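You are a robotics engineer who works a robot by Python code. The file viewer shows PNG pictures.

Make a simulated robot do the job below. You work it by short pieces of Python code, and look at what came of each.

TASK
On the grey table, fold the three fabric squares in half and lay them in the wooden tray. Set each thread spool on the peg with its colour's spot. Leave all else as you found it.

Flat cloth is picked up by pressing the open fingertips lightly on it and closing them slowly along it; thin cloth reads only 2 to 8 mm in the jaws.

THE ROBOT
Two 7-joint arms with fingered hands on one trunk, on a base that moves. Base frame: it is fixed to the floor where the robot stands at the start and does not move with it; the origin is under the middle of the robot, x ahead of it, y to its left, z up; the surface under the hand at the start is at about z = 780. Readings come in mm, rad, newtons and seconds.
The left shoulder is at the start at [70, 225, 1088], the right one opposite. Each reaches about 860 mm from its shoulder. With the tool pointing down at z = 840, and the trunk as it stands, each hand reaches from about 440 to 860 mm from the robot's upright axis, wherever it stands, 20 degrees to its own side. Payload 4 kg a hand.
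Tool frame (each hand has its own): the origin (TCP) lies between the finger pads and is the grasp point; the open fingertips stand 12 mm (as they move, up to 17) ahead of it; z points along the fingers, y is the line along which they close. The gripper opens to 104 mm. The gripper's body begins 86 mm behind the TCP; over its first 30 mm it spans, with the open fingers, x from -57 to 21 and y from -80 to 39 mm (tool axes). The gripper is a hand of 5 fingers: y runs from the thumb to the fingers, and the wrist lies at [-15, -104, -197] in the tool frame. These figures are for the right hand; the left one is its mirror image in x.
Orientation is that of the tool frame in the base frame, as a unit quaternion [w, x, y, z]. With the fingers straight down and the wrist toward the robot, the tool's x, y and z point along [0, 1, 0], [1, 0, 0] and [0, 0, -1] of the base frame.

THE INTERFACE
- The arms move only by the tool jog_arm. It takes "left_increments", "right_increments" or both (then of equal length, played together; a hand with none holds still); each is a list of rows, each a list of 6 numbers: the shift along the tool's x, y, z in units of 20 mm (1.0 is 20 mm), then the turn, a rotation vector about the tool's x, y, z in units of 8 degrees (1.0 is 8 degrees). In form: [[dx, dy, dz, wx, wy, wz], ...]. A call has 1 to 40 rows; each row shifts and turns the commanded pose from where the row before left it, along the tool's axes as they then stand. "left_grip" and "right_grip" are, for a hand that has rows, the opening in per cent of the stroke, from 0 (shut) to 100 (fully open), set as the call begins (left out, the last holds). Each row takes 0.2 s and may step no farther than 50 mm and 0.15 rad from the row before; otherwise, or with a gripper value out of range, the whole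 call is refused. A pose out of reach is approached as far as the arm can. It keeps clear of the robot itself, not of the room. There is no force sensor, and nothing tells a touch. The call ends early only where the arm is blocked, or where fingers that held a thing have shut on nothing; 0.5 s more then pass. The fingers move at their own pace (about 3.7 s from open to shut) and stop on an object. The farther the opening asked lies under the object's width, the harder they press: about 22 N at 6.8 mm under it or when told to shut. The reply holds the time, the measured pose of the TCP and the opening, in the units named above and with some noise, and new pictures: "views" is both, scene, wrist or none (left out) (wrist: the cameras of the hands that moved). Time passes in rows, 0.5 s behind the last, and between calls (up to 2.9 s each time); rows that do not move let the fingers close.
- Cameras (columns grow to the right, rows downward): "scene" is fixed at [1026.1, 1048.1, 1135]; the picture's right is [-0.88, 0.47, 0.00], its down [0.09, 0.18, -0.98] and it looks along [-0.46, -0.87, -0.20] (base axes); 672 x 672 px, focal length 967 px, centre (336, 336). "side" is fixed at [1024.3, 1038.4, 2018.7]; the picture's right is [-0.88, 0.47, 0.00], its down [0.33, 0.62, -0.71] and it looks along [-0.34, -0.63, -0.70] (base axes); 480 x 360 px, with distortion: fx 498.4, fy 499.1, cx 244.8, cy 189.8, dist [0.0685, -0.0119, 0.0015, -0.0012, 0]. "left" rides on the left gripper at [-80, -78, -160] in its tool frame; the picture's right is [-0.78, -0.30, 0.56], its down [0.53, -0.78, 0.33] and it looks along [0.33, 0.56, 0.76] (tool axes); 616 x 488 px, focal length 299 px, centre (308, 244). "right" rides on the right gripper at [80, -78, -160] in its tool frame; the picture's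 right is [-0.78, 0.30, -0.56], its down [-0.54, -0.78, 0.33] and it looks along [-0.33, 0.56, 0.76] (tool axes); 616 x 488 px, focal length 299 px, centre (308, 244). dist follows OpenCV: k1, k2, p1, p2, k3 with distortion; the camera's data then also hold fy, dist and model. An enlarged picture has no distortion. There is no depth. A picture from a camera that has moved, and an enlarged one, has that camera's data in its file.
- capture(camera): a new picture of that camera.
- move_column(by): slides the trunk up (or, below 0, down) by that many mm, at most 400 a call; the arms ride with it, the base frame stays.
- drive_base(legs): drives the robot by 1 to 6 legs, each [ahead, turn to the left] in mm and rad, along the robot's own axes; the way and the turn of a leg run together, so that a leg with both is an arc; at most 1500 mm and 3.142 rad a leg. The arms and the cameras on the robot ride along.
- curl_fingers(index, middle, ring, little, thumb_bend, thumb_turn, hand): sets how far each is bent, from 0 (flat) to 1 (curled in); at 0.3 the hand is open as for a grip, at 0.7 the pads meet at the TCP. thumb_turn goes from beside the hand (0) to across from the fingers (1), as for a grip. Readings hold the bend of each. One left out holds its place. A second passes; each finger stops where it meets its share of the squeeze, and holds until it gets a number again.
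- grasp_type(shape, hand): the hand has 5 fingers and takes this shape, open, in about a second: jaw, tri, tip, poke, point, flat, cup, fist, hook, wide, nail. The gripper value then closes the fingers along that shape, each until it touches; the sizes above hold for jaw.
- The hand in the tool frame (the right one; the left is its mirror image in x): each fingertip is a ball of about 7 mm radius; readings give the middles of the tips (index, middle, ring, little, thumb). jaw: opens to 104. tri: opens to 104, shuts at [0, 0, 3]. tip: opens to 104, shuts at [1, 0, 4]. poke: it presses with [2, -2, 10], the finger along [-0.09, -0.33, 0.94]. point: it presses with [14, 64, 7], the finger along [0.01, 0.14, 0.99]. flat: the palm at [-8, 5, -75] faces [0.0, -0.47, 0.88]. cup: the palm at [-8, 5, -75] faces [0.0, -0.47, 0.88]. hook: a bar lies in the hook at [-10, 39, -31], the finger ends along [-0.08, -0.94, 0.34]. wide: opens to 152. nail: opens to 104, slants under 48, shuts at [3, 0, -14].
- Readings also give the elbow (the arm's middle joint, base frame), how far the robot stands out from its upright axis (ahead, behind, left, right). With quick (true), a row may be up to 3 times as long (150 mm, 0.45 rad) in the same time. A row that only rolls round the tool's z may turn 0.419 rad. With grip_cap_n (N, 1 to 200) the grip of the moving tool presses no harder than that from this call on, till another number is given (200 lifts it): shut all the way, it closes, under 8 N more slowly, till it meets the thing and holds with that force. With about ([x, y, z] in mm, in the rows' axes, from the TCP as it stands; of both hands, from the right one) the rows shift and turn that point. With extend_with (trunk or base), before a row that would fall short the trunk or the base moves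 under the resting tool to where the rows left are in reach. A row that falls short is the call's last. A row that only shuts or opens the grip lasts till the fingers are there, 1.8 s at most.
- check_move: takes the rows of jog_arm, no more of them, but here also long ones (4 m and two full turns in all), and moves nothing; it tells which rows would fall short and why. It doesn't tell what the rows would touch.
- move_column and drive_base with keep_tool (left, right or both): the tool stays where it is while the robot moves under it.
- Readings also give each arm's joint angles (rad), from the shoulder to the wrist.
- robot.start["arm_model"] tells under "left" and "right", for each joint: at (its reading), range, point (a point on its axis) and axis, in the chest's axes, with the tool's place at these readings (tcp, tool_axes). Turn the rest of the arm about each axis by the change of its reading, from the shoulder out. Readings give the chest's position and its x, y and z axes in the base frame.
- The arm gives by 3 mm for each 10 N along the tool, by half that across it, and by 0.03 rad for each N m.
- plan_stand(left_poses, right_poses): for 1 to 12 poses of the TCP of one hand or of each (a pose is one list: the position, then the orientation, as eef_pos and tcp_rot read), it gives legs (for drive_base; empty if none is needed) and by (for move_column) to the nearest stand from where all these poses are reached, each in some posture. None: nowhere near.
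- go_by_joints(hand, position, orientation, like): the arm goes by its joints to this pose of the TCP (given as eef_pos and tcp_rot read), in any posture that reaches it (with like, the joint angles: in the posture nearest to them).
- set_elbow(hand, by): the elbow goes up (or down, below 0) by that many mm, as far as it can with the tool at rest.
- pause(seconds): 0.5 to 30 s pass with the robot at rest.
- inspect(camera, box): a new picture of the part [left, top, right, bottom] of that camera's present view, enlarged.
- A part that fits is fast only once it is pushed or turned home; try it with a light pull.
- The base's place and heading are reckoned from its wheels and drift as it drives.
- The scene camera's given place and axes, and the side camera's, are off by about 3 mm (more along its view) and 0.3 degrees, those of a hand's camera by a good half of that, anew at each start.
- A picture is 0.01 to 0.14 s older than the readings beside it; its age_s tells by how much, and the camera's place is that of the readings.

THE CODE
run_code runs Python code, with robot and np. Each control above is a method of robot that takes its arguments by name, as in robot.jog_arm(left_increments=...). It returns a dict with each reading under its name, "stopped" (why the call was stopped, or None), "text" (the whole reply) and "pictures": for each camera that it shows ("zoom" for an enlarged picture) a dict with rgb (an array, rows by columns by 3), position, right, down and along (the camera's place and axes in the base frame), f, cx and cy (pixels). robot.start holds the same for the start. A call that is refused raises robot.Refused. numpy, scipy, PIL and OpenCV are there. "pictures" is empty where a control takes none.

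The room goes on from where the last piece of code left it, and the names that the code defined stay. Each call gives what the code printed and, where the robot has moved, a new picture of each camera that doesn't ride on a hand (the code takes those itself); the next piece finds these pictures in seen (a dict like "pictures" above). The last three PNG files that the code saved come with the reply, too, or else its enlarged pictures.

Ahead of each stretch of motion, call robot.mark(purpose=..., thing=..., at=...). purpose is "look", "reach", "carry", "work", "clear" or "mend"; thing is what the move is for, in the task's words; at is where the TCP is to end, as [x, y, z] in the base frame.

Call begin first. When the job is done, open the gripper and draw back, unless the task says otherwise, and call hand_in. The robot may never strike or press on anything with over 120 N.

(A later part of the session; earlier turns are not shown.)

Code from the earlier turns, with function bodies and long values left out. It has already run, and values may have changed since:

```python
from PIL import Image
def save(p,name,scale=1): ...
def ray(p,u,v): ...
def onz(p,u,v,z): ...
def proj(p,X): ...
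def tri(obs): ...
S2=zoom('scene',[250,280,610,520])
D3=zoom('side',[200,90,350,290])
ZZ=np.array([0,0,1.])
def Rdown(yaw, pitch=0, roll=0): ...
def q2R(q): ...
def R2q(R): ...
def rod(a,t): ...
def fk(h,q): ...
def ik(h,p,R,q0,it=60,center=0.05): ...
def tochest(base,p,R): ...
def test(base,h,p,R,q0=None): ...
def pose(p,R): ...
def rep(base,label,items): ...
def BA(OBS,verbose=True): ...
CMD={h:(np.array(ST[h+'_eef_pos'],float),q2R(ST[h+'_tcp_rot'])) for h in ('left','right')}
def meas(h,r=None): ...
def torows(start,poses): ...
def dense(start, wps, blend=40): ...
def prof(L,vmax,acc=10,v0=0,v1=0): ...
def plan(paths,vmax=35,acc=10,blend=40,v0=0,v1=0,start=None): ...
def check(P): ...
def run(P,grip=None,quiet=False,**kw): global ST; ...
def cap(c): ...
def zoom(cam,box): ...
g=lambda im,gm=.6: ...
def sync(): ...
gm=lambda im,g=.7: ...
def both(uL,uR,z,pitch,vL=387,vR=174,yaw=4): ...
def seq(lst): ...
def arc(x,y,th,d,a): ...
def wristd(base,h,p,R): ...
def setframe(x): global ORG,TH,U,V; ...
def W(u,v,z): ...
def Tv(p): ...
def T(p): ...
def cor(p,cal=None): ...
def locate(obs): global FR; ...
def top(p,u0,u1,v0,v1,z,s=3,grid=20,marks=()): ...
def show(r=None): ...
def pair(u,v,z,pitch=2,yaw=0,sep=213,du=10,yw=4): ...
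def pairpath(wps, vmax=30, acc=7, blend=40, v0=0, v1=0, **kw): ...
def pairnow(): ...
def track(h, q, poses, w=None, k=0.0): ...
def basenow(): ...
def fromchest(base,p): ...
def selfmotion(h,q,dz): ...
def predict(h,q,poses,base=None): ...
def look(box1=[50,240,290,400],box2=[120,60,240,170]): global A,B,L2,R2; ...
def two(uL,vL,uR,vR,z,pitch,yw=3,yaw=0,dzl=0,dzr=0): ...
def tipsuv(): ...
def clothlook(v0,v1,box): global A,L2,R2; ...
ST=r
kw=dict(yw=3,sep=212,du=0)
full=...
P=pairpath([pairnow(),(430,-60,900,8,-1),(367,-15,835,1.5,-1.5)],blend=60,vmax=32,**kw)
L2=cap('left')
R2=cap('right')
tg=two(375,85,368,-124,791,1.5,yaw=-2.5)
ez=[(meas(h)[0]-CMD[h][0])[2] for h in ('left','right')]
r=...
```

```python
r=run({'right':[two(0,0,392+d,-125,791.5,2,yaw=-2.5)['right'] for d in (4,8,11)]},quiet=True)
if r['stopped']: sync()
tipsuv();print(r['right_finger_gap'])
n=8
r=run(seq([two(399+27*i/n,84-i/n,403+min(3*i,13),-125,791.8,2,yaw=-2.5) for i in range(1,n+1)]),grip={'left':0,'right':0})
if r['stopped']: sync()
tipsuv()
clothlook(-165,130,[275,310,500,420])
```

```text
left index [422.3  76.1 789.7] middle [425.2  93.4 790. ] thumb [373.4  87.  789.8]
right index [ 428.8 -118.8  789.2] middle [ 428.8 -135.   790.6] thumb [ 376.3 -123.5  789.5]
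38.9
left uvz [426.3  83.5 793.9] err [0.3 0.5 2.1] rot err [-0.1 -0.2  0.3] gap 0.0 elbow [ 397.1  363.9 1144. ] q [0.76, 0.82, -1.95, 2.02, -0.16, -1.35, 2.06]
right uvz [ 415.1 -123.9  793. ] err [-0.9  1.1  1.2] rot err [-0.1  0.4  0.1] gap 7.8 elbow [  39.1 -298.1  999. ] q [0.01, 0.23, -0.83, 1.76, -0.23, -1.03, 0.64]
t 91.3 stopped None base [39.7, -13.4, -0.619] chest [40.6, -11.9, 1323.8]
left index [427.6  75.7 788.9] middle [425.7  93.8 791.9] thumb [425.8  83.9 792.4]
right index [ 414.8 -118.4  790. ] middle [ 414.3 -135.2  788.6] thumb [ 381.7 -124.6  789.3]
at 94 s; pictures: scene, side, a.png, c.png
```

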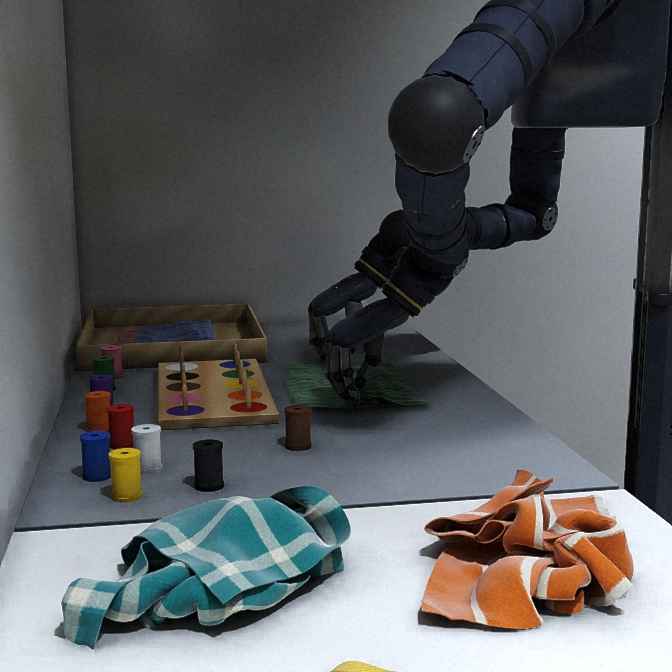

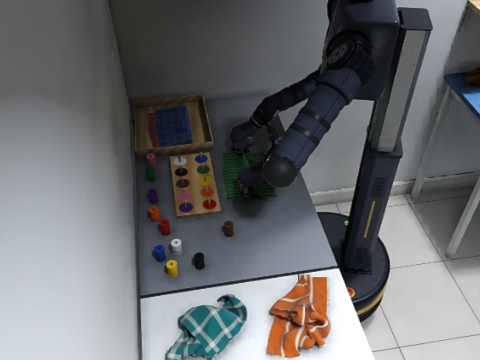

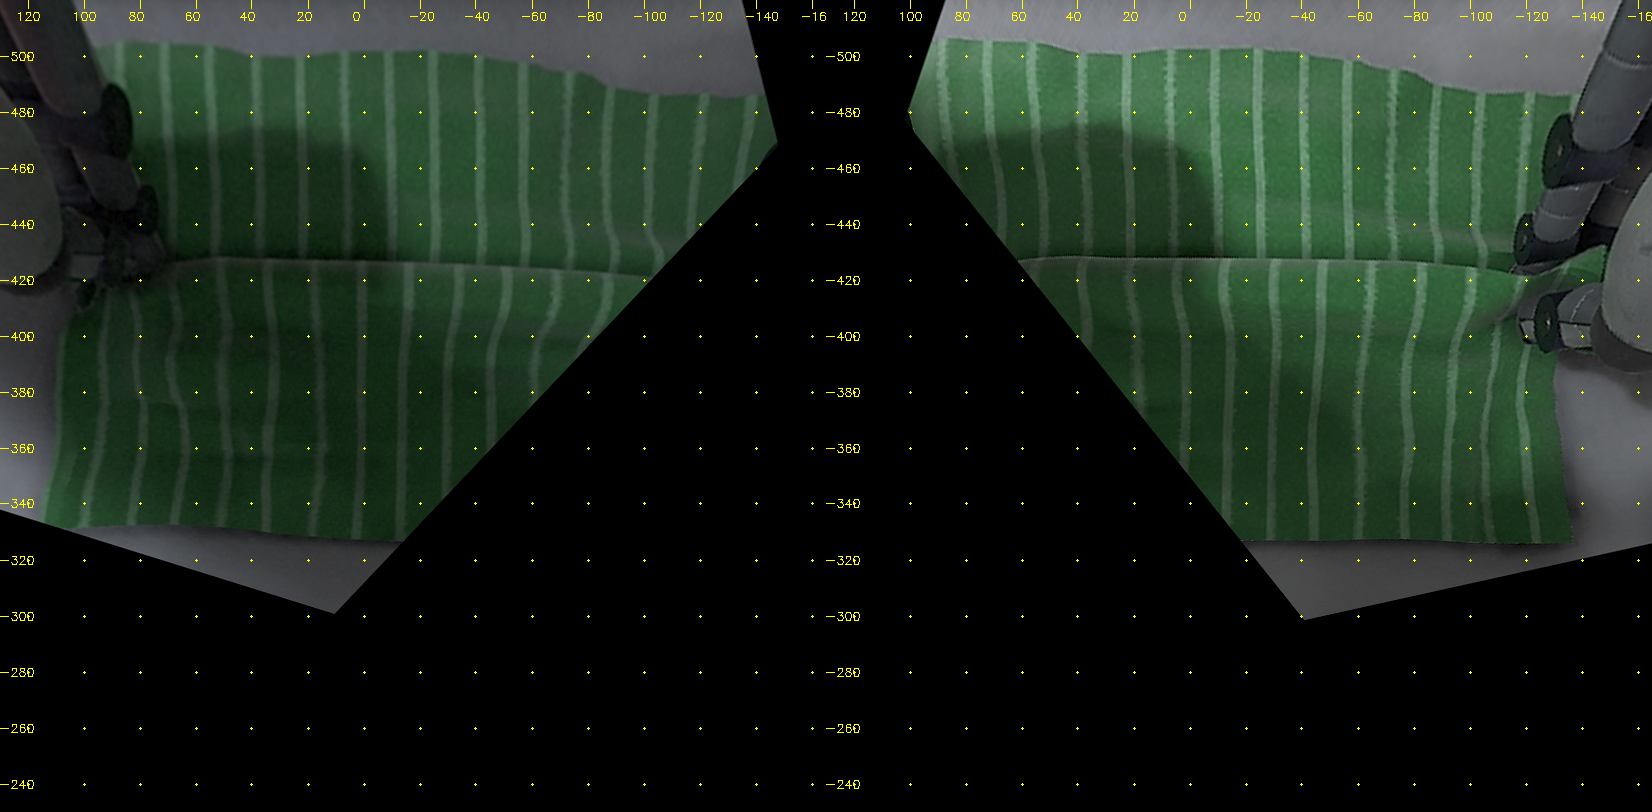

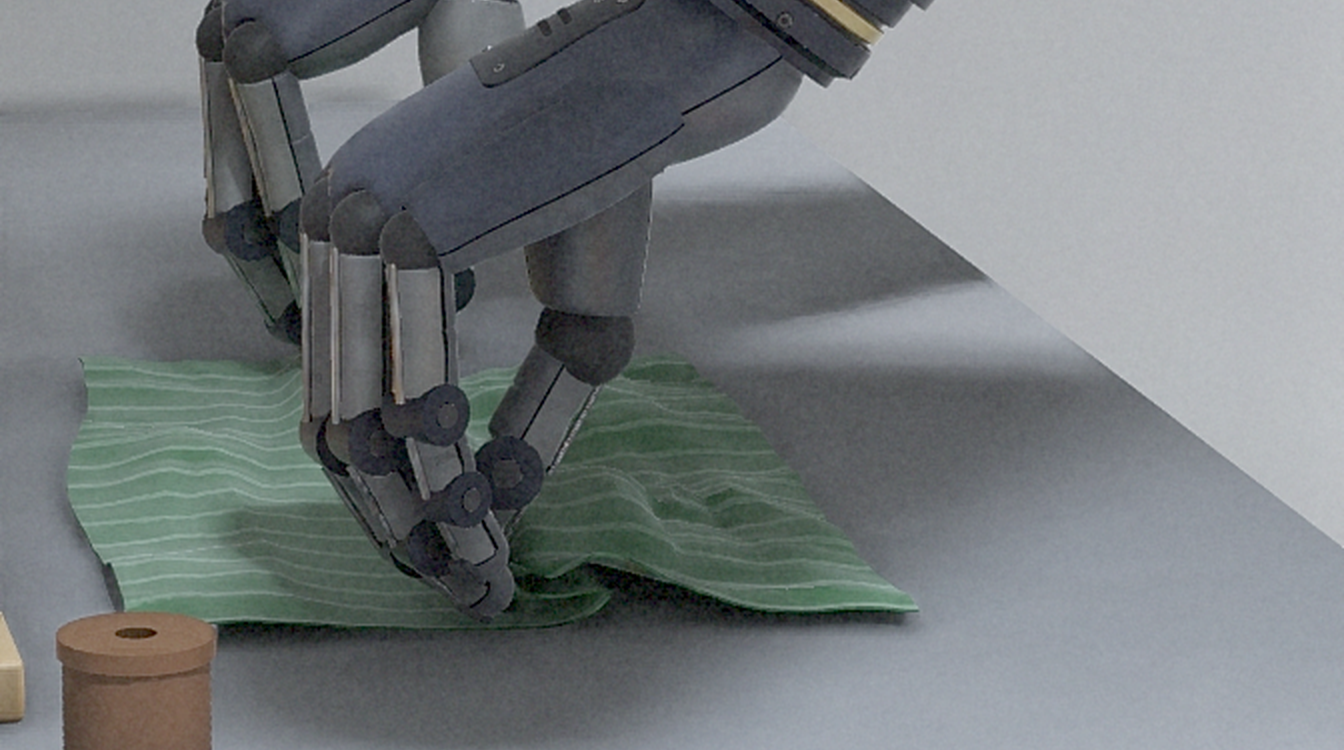

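```python
A=zoom('scene',[325,350,405,420]);Image.fromarray(gm(A['rgb'],.45)).resize((1200,1200),Image.LANCZOS).save('a.png')
A1=zoom('left',[250,230,400,370]);B1=zoom('right',[215,230,365,370])
Image.fromarray(np.hstack([gm(A1['rgb'],.42),gm(B1['rgb'],.55)])).resize((1848,732)).save('b.png')
B=zoom('side',[215,135,300,205]);Image.fromarray(gm(B['rgb'],.5)).resize((1200,895),Image.LANCZOS).save('c.png')
print(ST['left_fingertips'],ST['right_fingertips'])
```

```text
[[-7.7, 1.8, 5.1], [10.2, -1.6, 1.9], [27.5, -0.9, 0.8], [43.0, 2.0, -12.1], [0.3, -0.6, 1.5]] [[5.5, -0.3, 3.0], [-11.3, -1.0, 4.4], [-28.3, 0.2, 0.7], [-42.5, 2.2, -12.1], [-0.3, -33.5, 2.7]]
at 98 s; pictures: a.png, b.png, c.png
```

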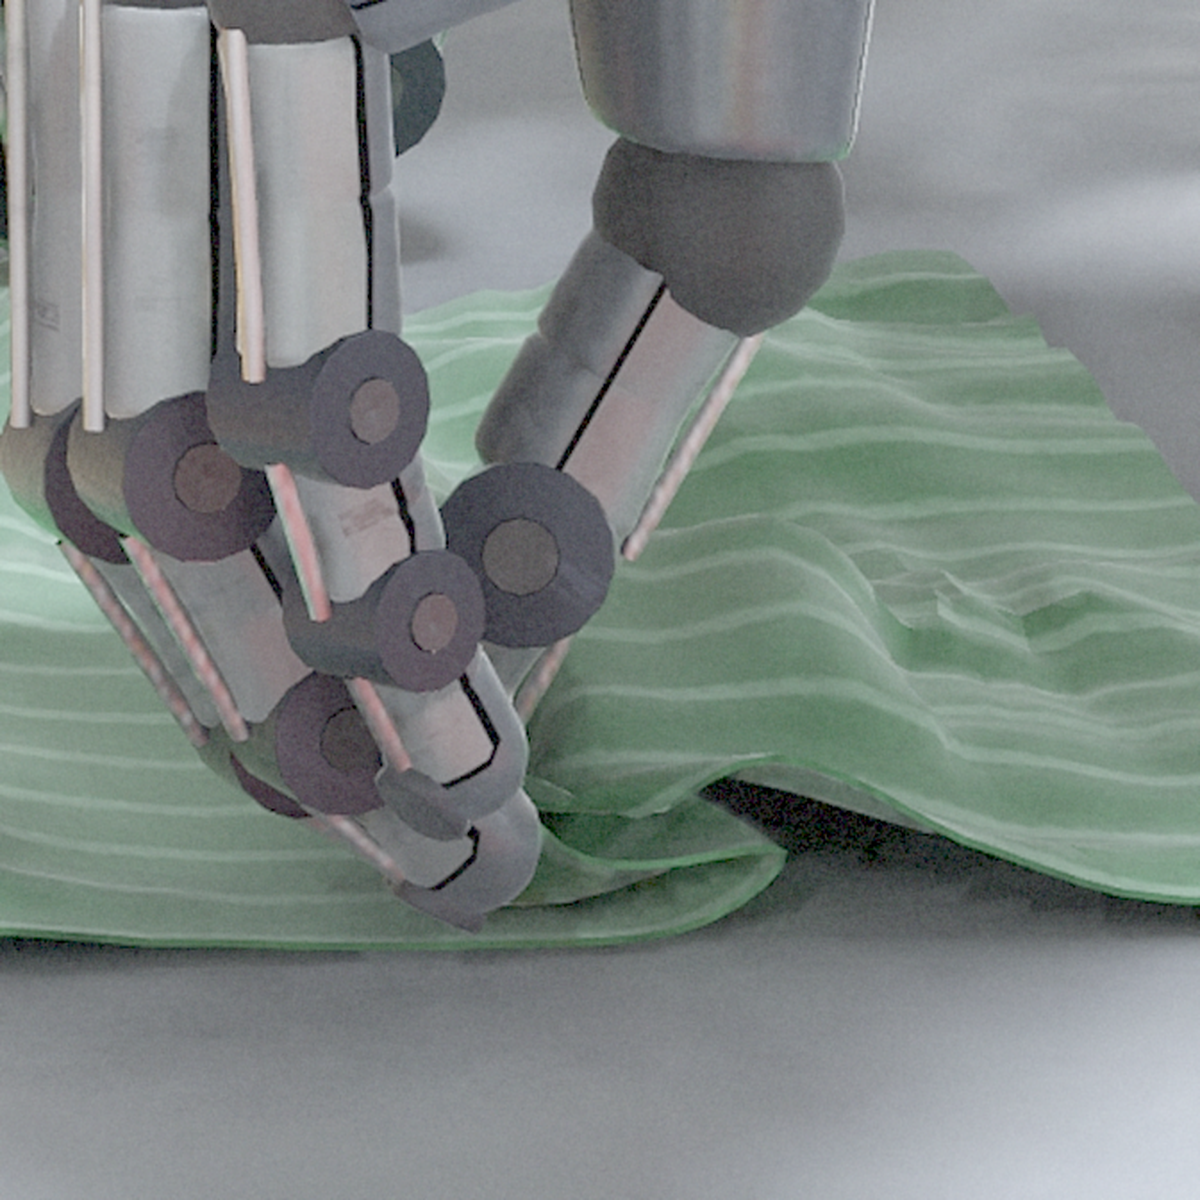

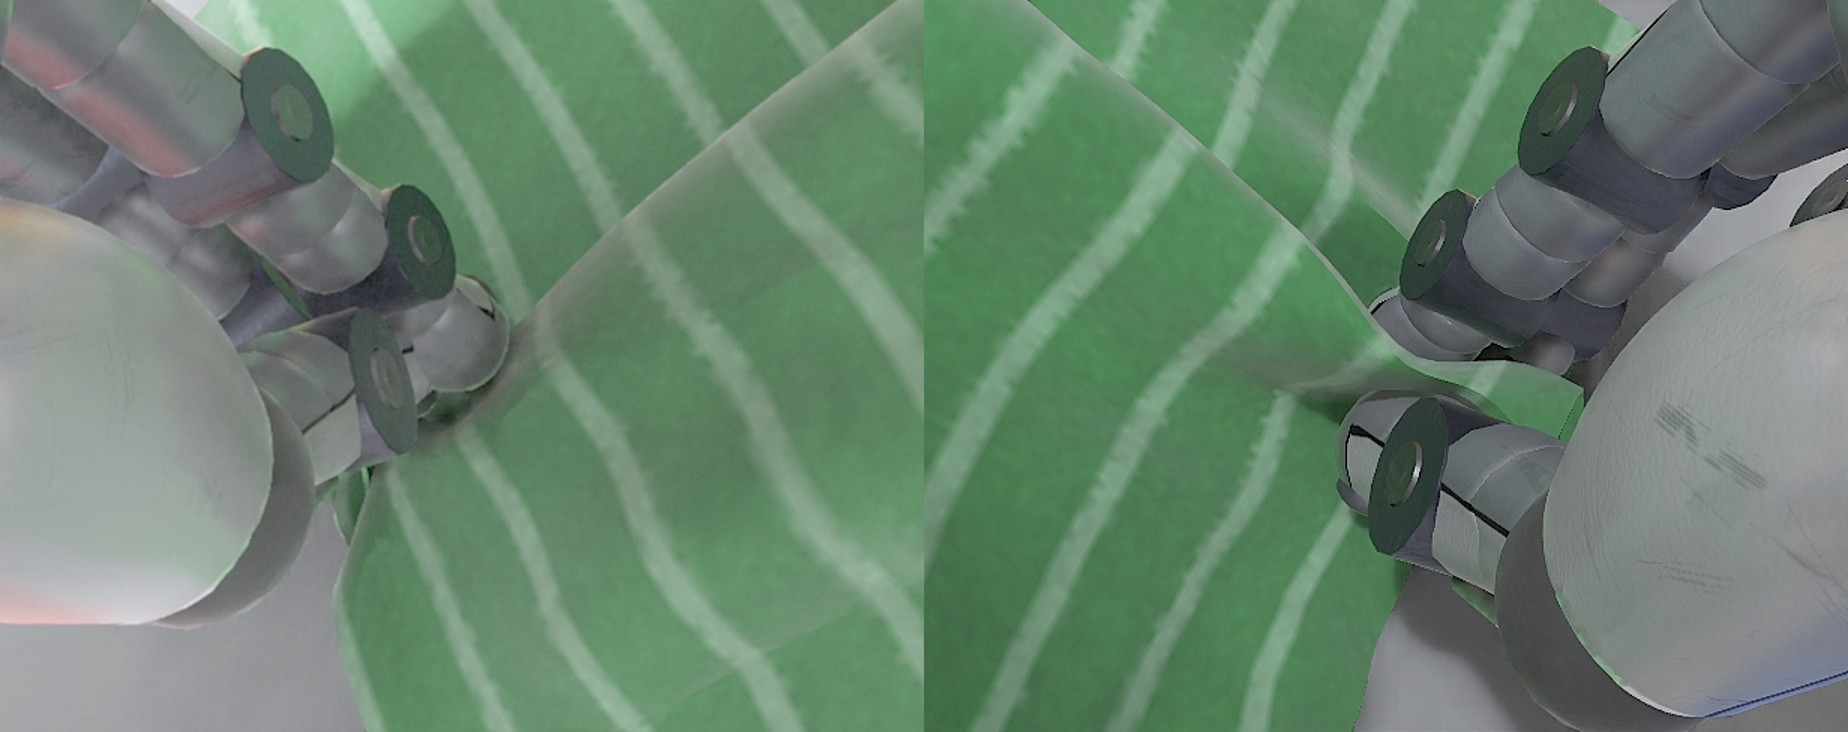

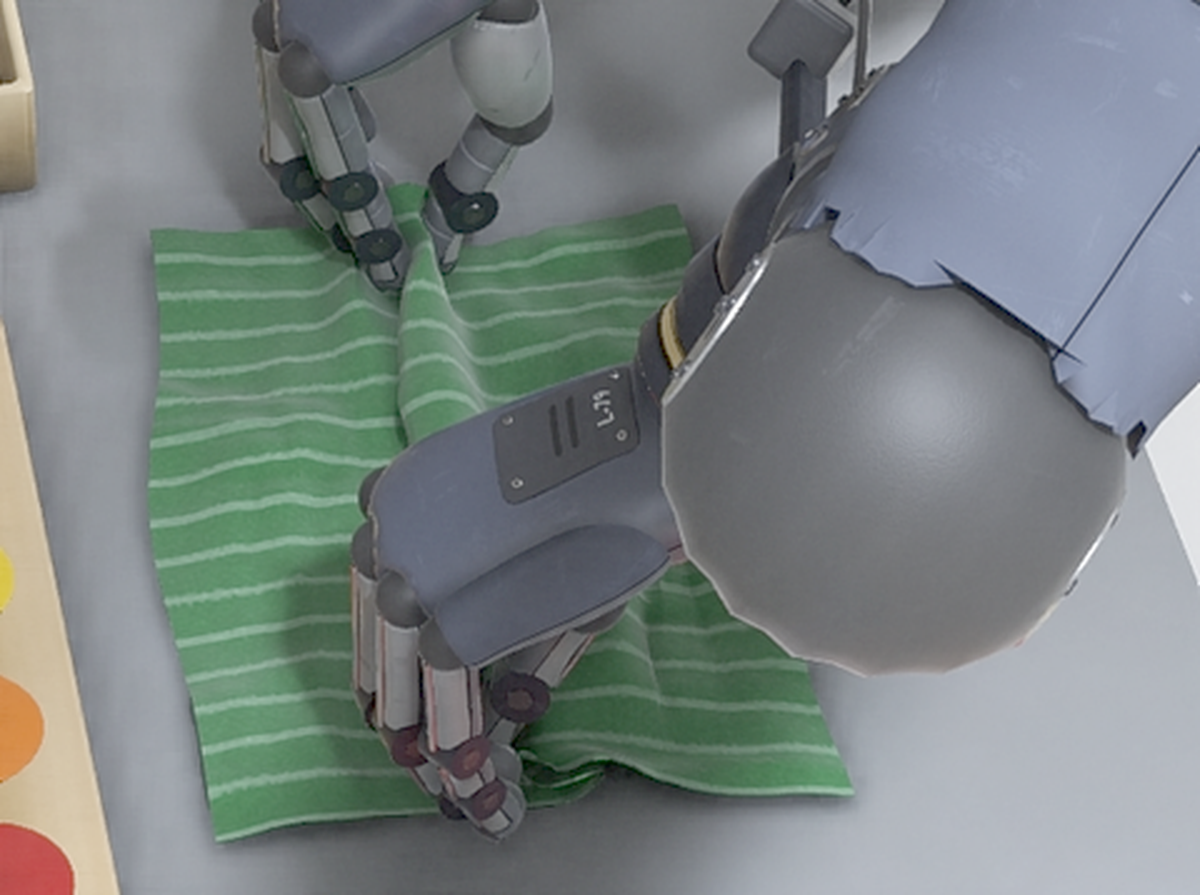

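```python
robot.mark(purpose='mend',thing='green fabric square',at=W(400,83,818).tolist())
Rl=Rdown(-5.5,2)
r=run(plan({'left':[(W(420,83,808),Rl),(W(402,83,818),Rl)]},blend=8,vmax=8,acc=3))
if r['stopped']: sync()
tipsuv()
clothlook(-165,130,[275,310,500,420])
A=zoom('scene',[310,340,440,420]);Image.fromarray(gm(A['rgb'],.5)).resize((1344,1344),Image.LANCZOS).crop((0,250,1344,1150)).save('c.png')
```

```text
left uvz [401.9  84.2 819.2] err [-0.1  1.2  1.2] rot err [-0.  -0.1  0.3] gap 0.0 elbow [ 395.2  369.6 1147. ] q [0.75, 0.84, -1.97, 2.14, -0.18, -1.46, 2.06]
right uvz [ 416.4 -124.7  792. ] err [0.4 0.3 0.2] rot err [-0.4  0.   0.1] gap 0.3 elbow [  38.1 -298.4  999. ] q [0.0, 0.23, -0.83, 1.76, -0.24, -1.02, 0.64]
t 99.9 stopped None base [39.7, -13.4, -0.619] chest [41.3, -12.4, 1323.5]
left index [405.8  76.  814.2] middle [403.6  95.3 816.8] thumb [404.1  86.  819.4]
right index [ 416.6 -119.7  789. ] middle [ 414.9 -132.4  788.5] thumb [ 404.3 -122.   790.1]
at 102 s; pictures: scene, side, a.png, c.png
```

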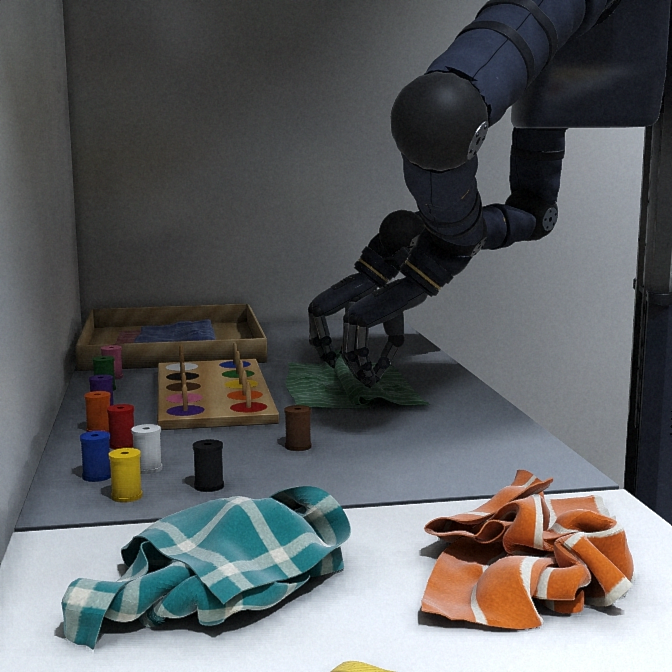

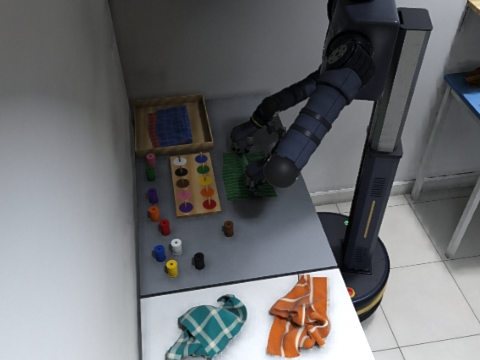

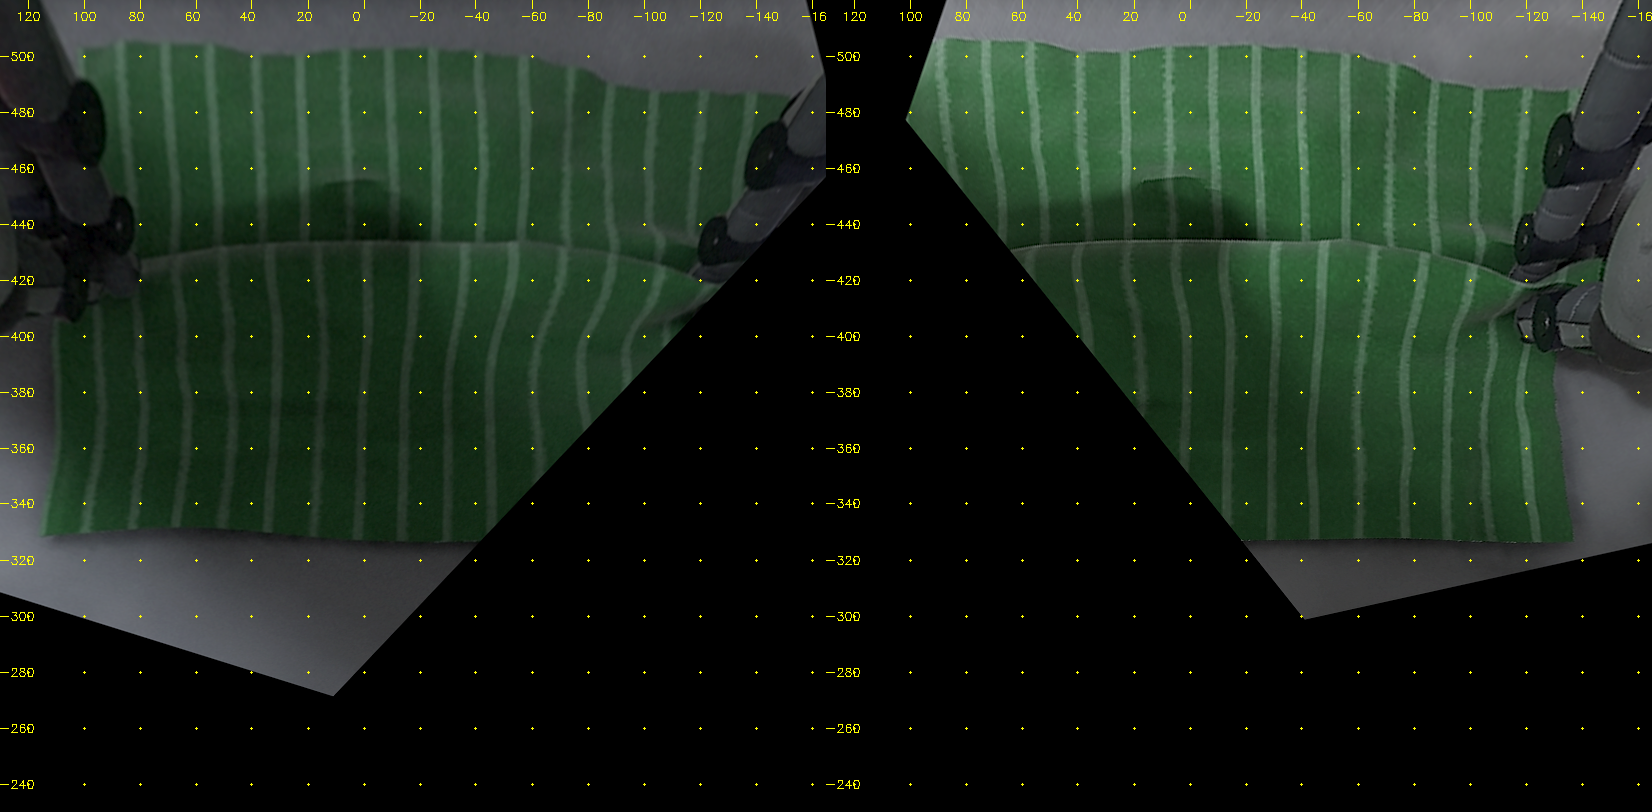

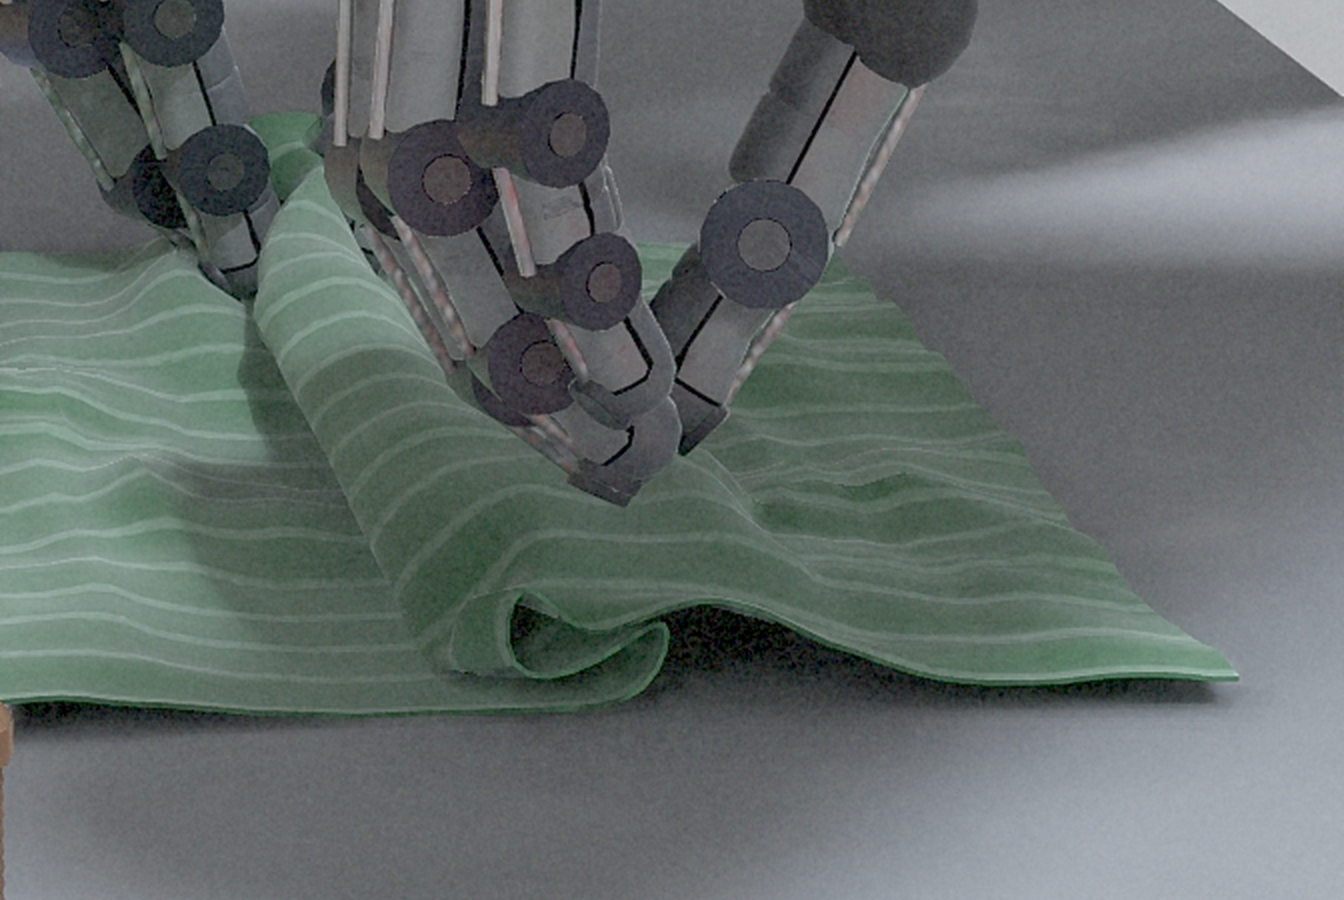

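```python
Rl=Rdown(-5.5,1.5)
zs=[819]*7+[817,812,805,798,793,791.3]
r=run({'left':[(W(402,84,z),Rl) for z in zs]},grip={'left':68},quiet=True)
if r['stopped']: sync()
tipsuv()
r=run({'left':[(W(402-3.2*i,84+.25*i,791.3),Rl) for i in range(1,11)]},grip={'left':100})
if r['stopped']: sync()
tipsuv()
clothlook(-165,130,[275,310,500,420])
A=zoom('scene',[300,340,490,420]);Image.fromarray(gm(A['rgb'],.5)).resize((1344,1344),Image.LANCZOS).crop((0,350,1344,1050)).save('c.png')
```

```text
left index [442.8  74.6 789.1] middle [445.8  91.4 790. ] thumb [358.6  88.4 789. ]
right index [ 416.7 -119.6  789. ] middle [ 415.  -132.3  788.5] thumb [ 404.4 -121.9  790.1]
left uvz [370.2  86.7 792.5] err [0.2 0.2 1.2] rot err [-0.1 -0.1  0.3] gap 97.4 elbow [ 381.9  362.  1125. ] q [0.67, 0.79, -2.0, 2.09, -0.26, -1.48, 2.11]
right uvz [ 416.3 -124.6  792. ] err [0.3 0.4 0.2] rot err [-0.4  0.   0.1] gap 0.3 elbow [  38.1 -298.4  999. ] q [0.0, 0.23, -0.83, 1.76, -0.23, -1.02, 0.64]
t 107.0 stopped None base [39.7, -13.4, -0.619] chest [41.2, -12.4, 1322.9]
left index [429.3  75.6 791.2] middle [430.5  92.7 790.7] thumb [311.2  92.3 789.8]
right index [ 416.6 -119.6  789. ] middle [ 414.9 -132.3  788.5] thumb [ 404.3 -122.   790.1]
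at 111 s; pictures: scene, side, a.png, c.png
```

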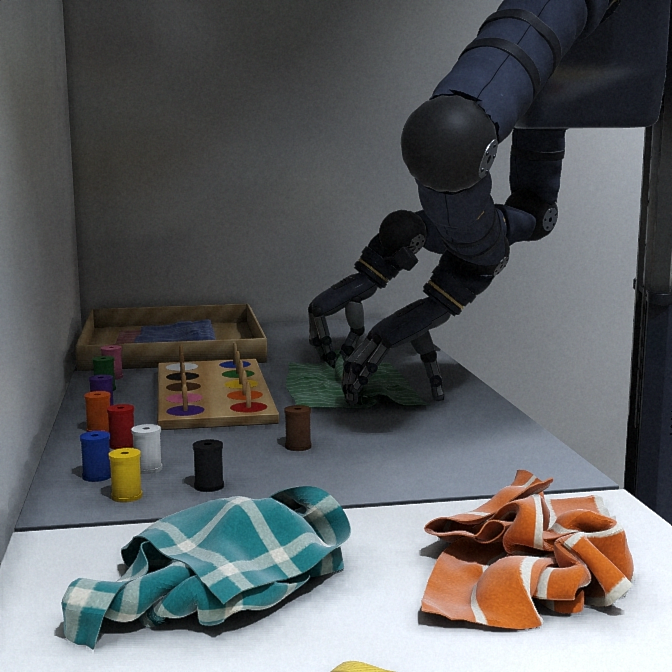

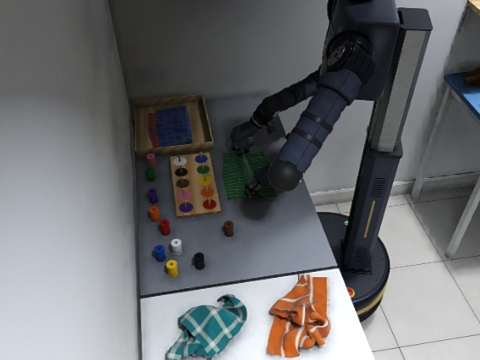

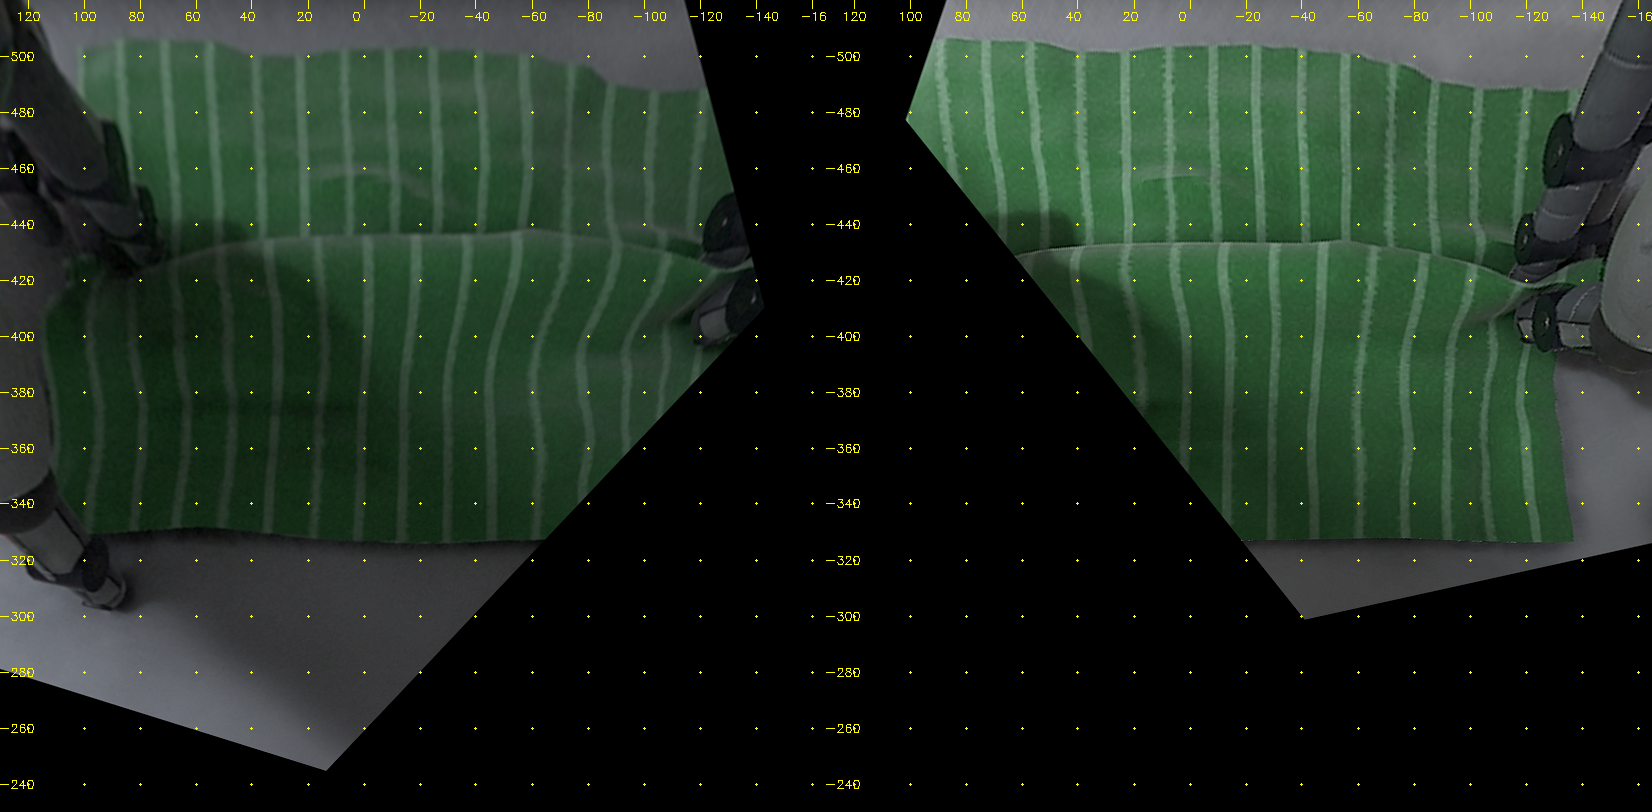

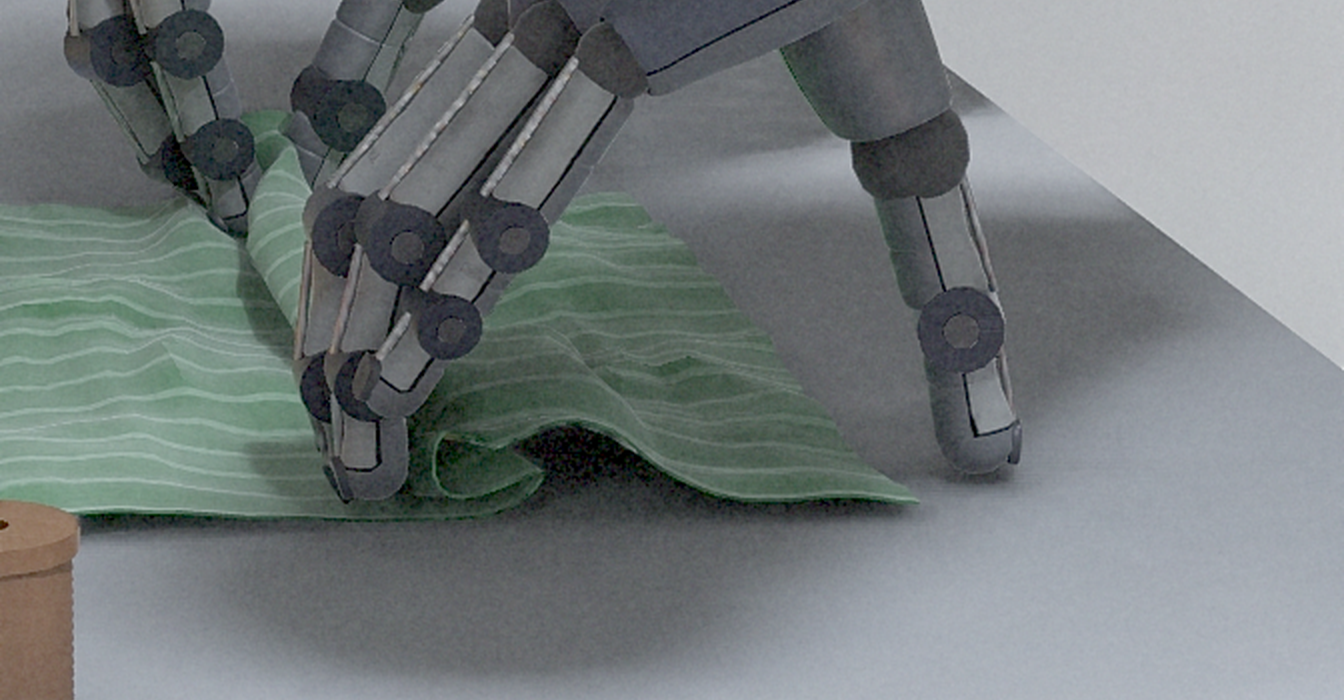

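```python
tt=np.array(ST['left_fingertips'][4])
def thumbat(u,v,z,pitch,yaw=-5.5):
    R=Rdown(yaw,pitch);return (W(u,v,z)-R@tt,R)
P=plan({'left':[thumbat(316,91,806,8),thumbat(349,89,803,13),thumbat(349,89,785.8,13)]},blend=10,vmax=12,acc=4)
P['left']+=[thumbat(349-4.8*i,89-.4*i,785.8,13) for i in range(0,11)]
print(predict('left',ST['left_joint angles'],P['left'])[1],len(P['left']))
r=run(P)
if r['stopped']: sync()
tipsuv()
clothlook(-165,130,[275,310,500,420])
A=zoom('scene',[300,340,490,420]);Image.fromarray(gm(A['rgb'],.5)).resize((1344,1344),Image.LANCZOS).crop((0,350,1344,1050)).save('c.png')
```

```text
el v min 345 z min 1099 (over table 1099) margin 0.33 j6 err 0 end [ 367.  345. 1099.] 21
left uvz [358.7  78.9 802.8] err [ 0.5 -0.3  2.7] rot err [0.3 0.1 0.1] gap 94.2 elbow [ 368.4  345.2 1100. ] q [0.59, 0.71, -2.06, 2.06, -0.49, -1.68, 2.16]
right uvz [ 416.3 -124.6  791.9] err [0.3 0.4 0.1] rot err [-0.4  0.   0.1] gap 0.3 elbow [  37.8 -297.4  999. ] q [0.0, 0.23, -0.83, 1.76, -0.24, -1.02, 0.64]
t 117.4 stopped None base [39.7, -13.4, -0.619] chest [41.3, -12.4, 1323.7]
left index [416.9  67.7 813.1] middle [418.3  84.7 812.6] thumb [309.4  82.2 788.9]
right index [ 416.6 -119.6  788.9] middle [ 414.9 -132.3  788.4] thumb [ 404.3 -122.   790. ]
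at 121 s; pictures: scene, side, a.png, c.png
```

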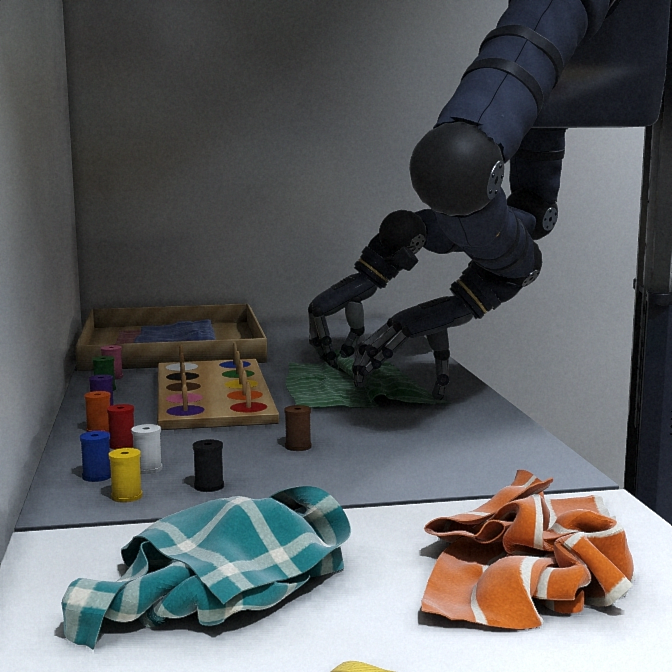

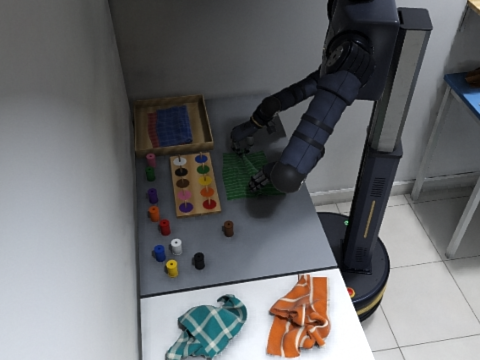

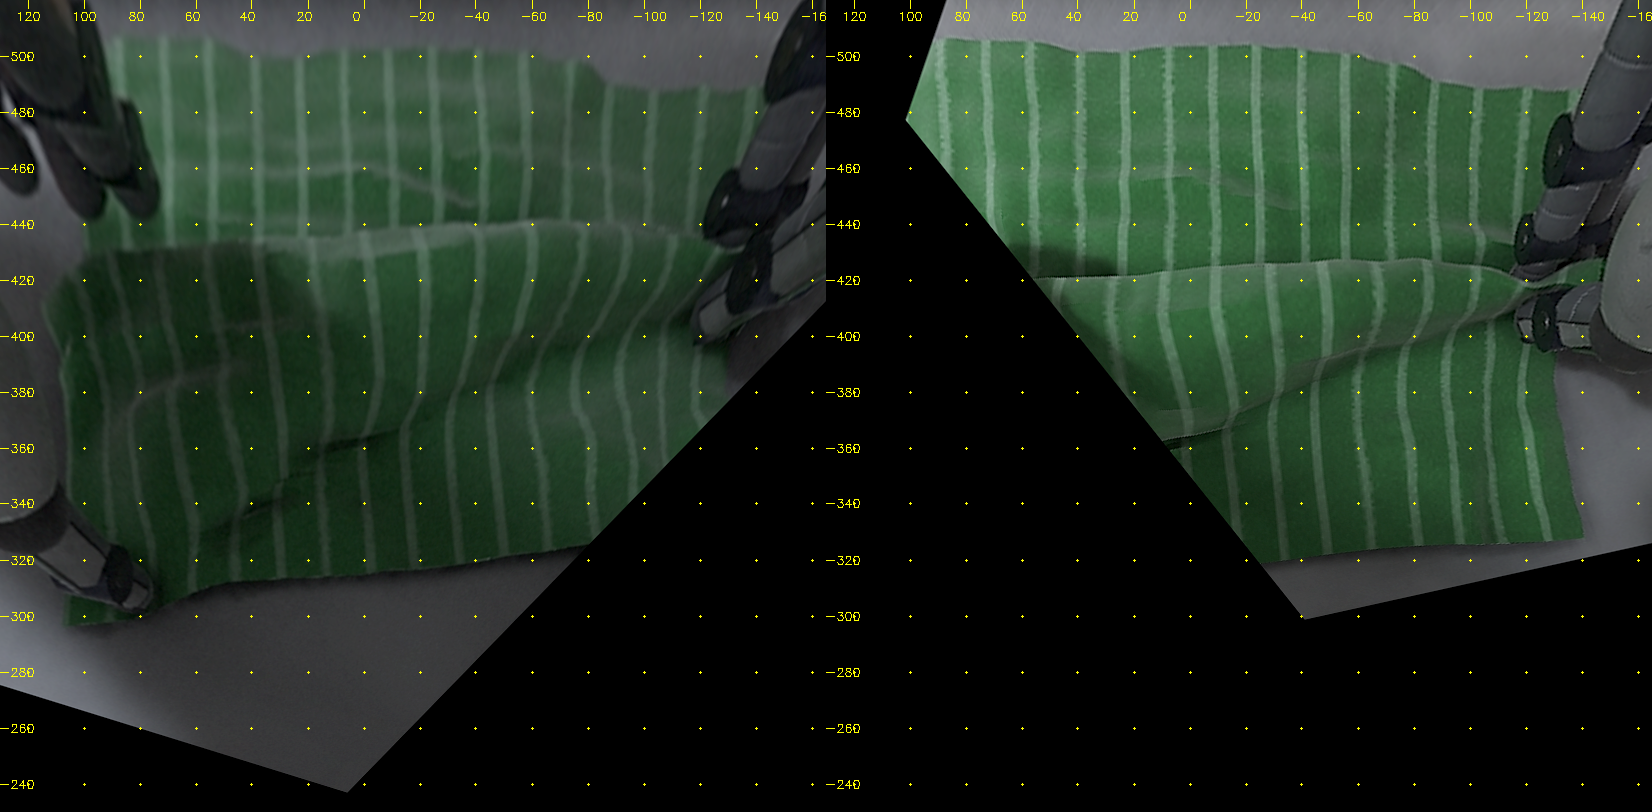

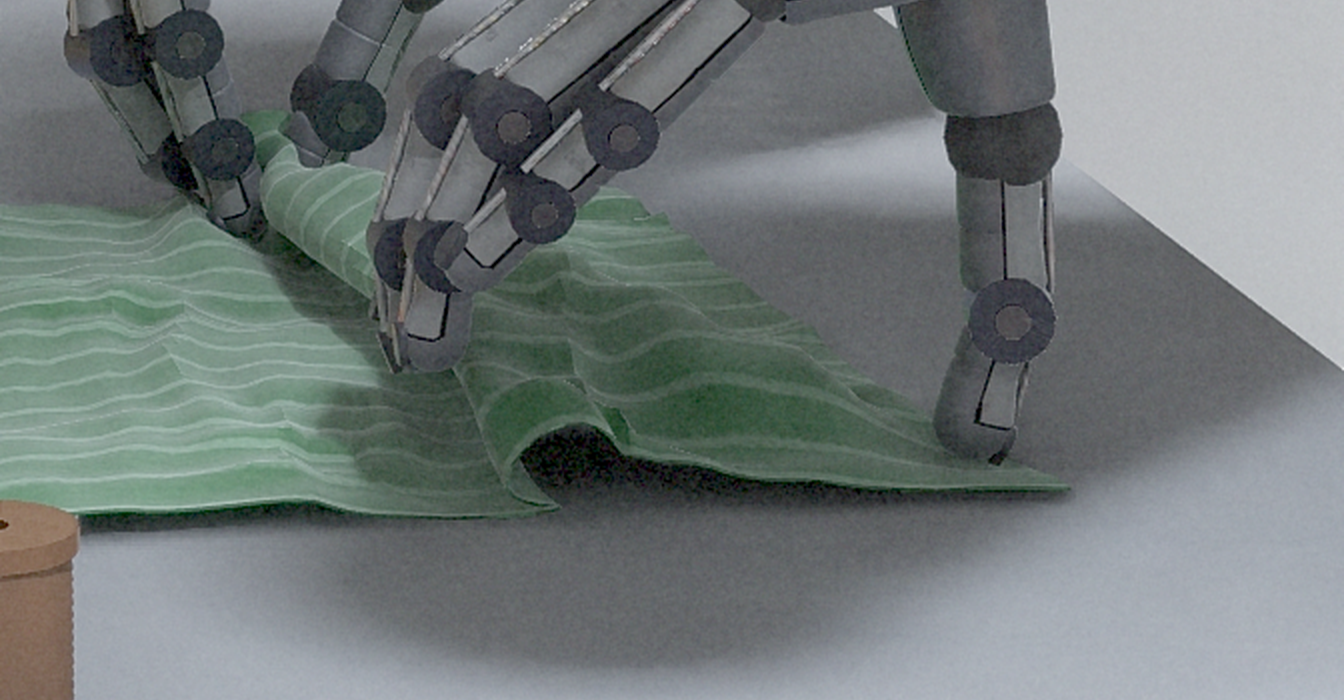

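```python
Rl=Rdown(-5.5,3.5)
P=plan({'left':[(W(366,80,822),Rdown(-5.5,10)),(W(400,83,824),Rl),(W(400,83,791.7),Rl)]},blend=10,vmax=6,acc=3)
print(len(P['left']))
r=run(P,grip={'left':29})
if r['stopped']: sync()
tipsuv()
clothlook(-165,130,[275,310,500,420])
A=zoom('scene',[300,340,490,420]);Image.fromarray(gm(A['rgb'],.5)).resize((1344,1344),Image.LANCZOS).crop((0,350,1344,1050)).save('c.png')
```

```text
17
left uvz [400.5  83.5 793.9] err [0.5 0.5 2.2] rot err [ 0.3 -0.5  0.2] gap 31.1 elbow [ 387.3  361.8 1131. ] q [0.7, 0.79, -1.97, 2.05, -0.25, -1.44, 2.09]
right uvz [ 416.3 -124.6  792. ] err [0.3 0.4 0.2] rot err [-0.4  0.   0.1] gap 0.3 elbow [  38.1 -298.4  999. ] q [0.0, 0.23, -0.83, 1.76, -0.24, -1.02, 0.64]
t 128.4 stopped None base [39.7, -13.4, -0.619] chest [41.3, -12.4, 1323.6]
left index [421.4  75.5 791.5] middle [423.5  92.3 790.9] thumb [377.5  85.5 789.2]
right index [ 416.6 -119.6  789. ] middle [ 414.9 -132.3  788.5] thumb [ 404.3 -122.   790.1]
at 129 s; pictures: scene, side, a.png, c.png
```

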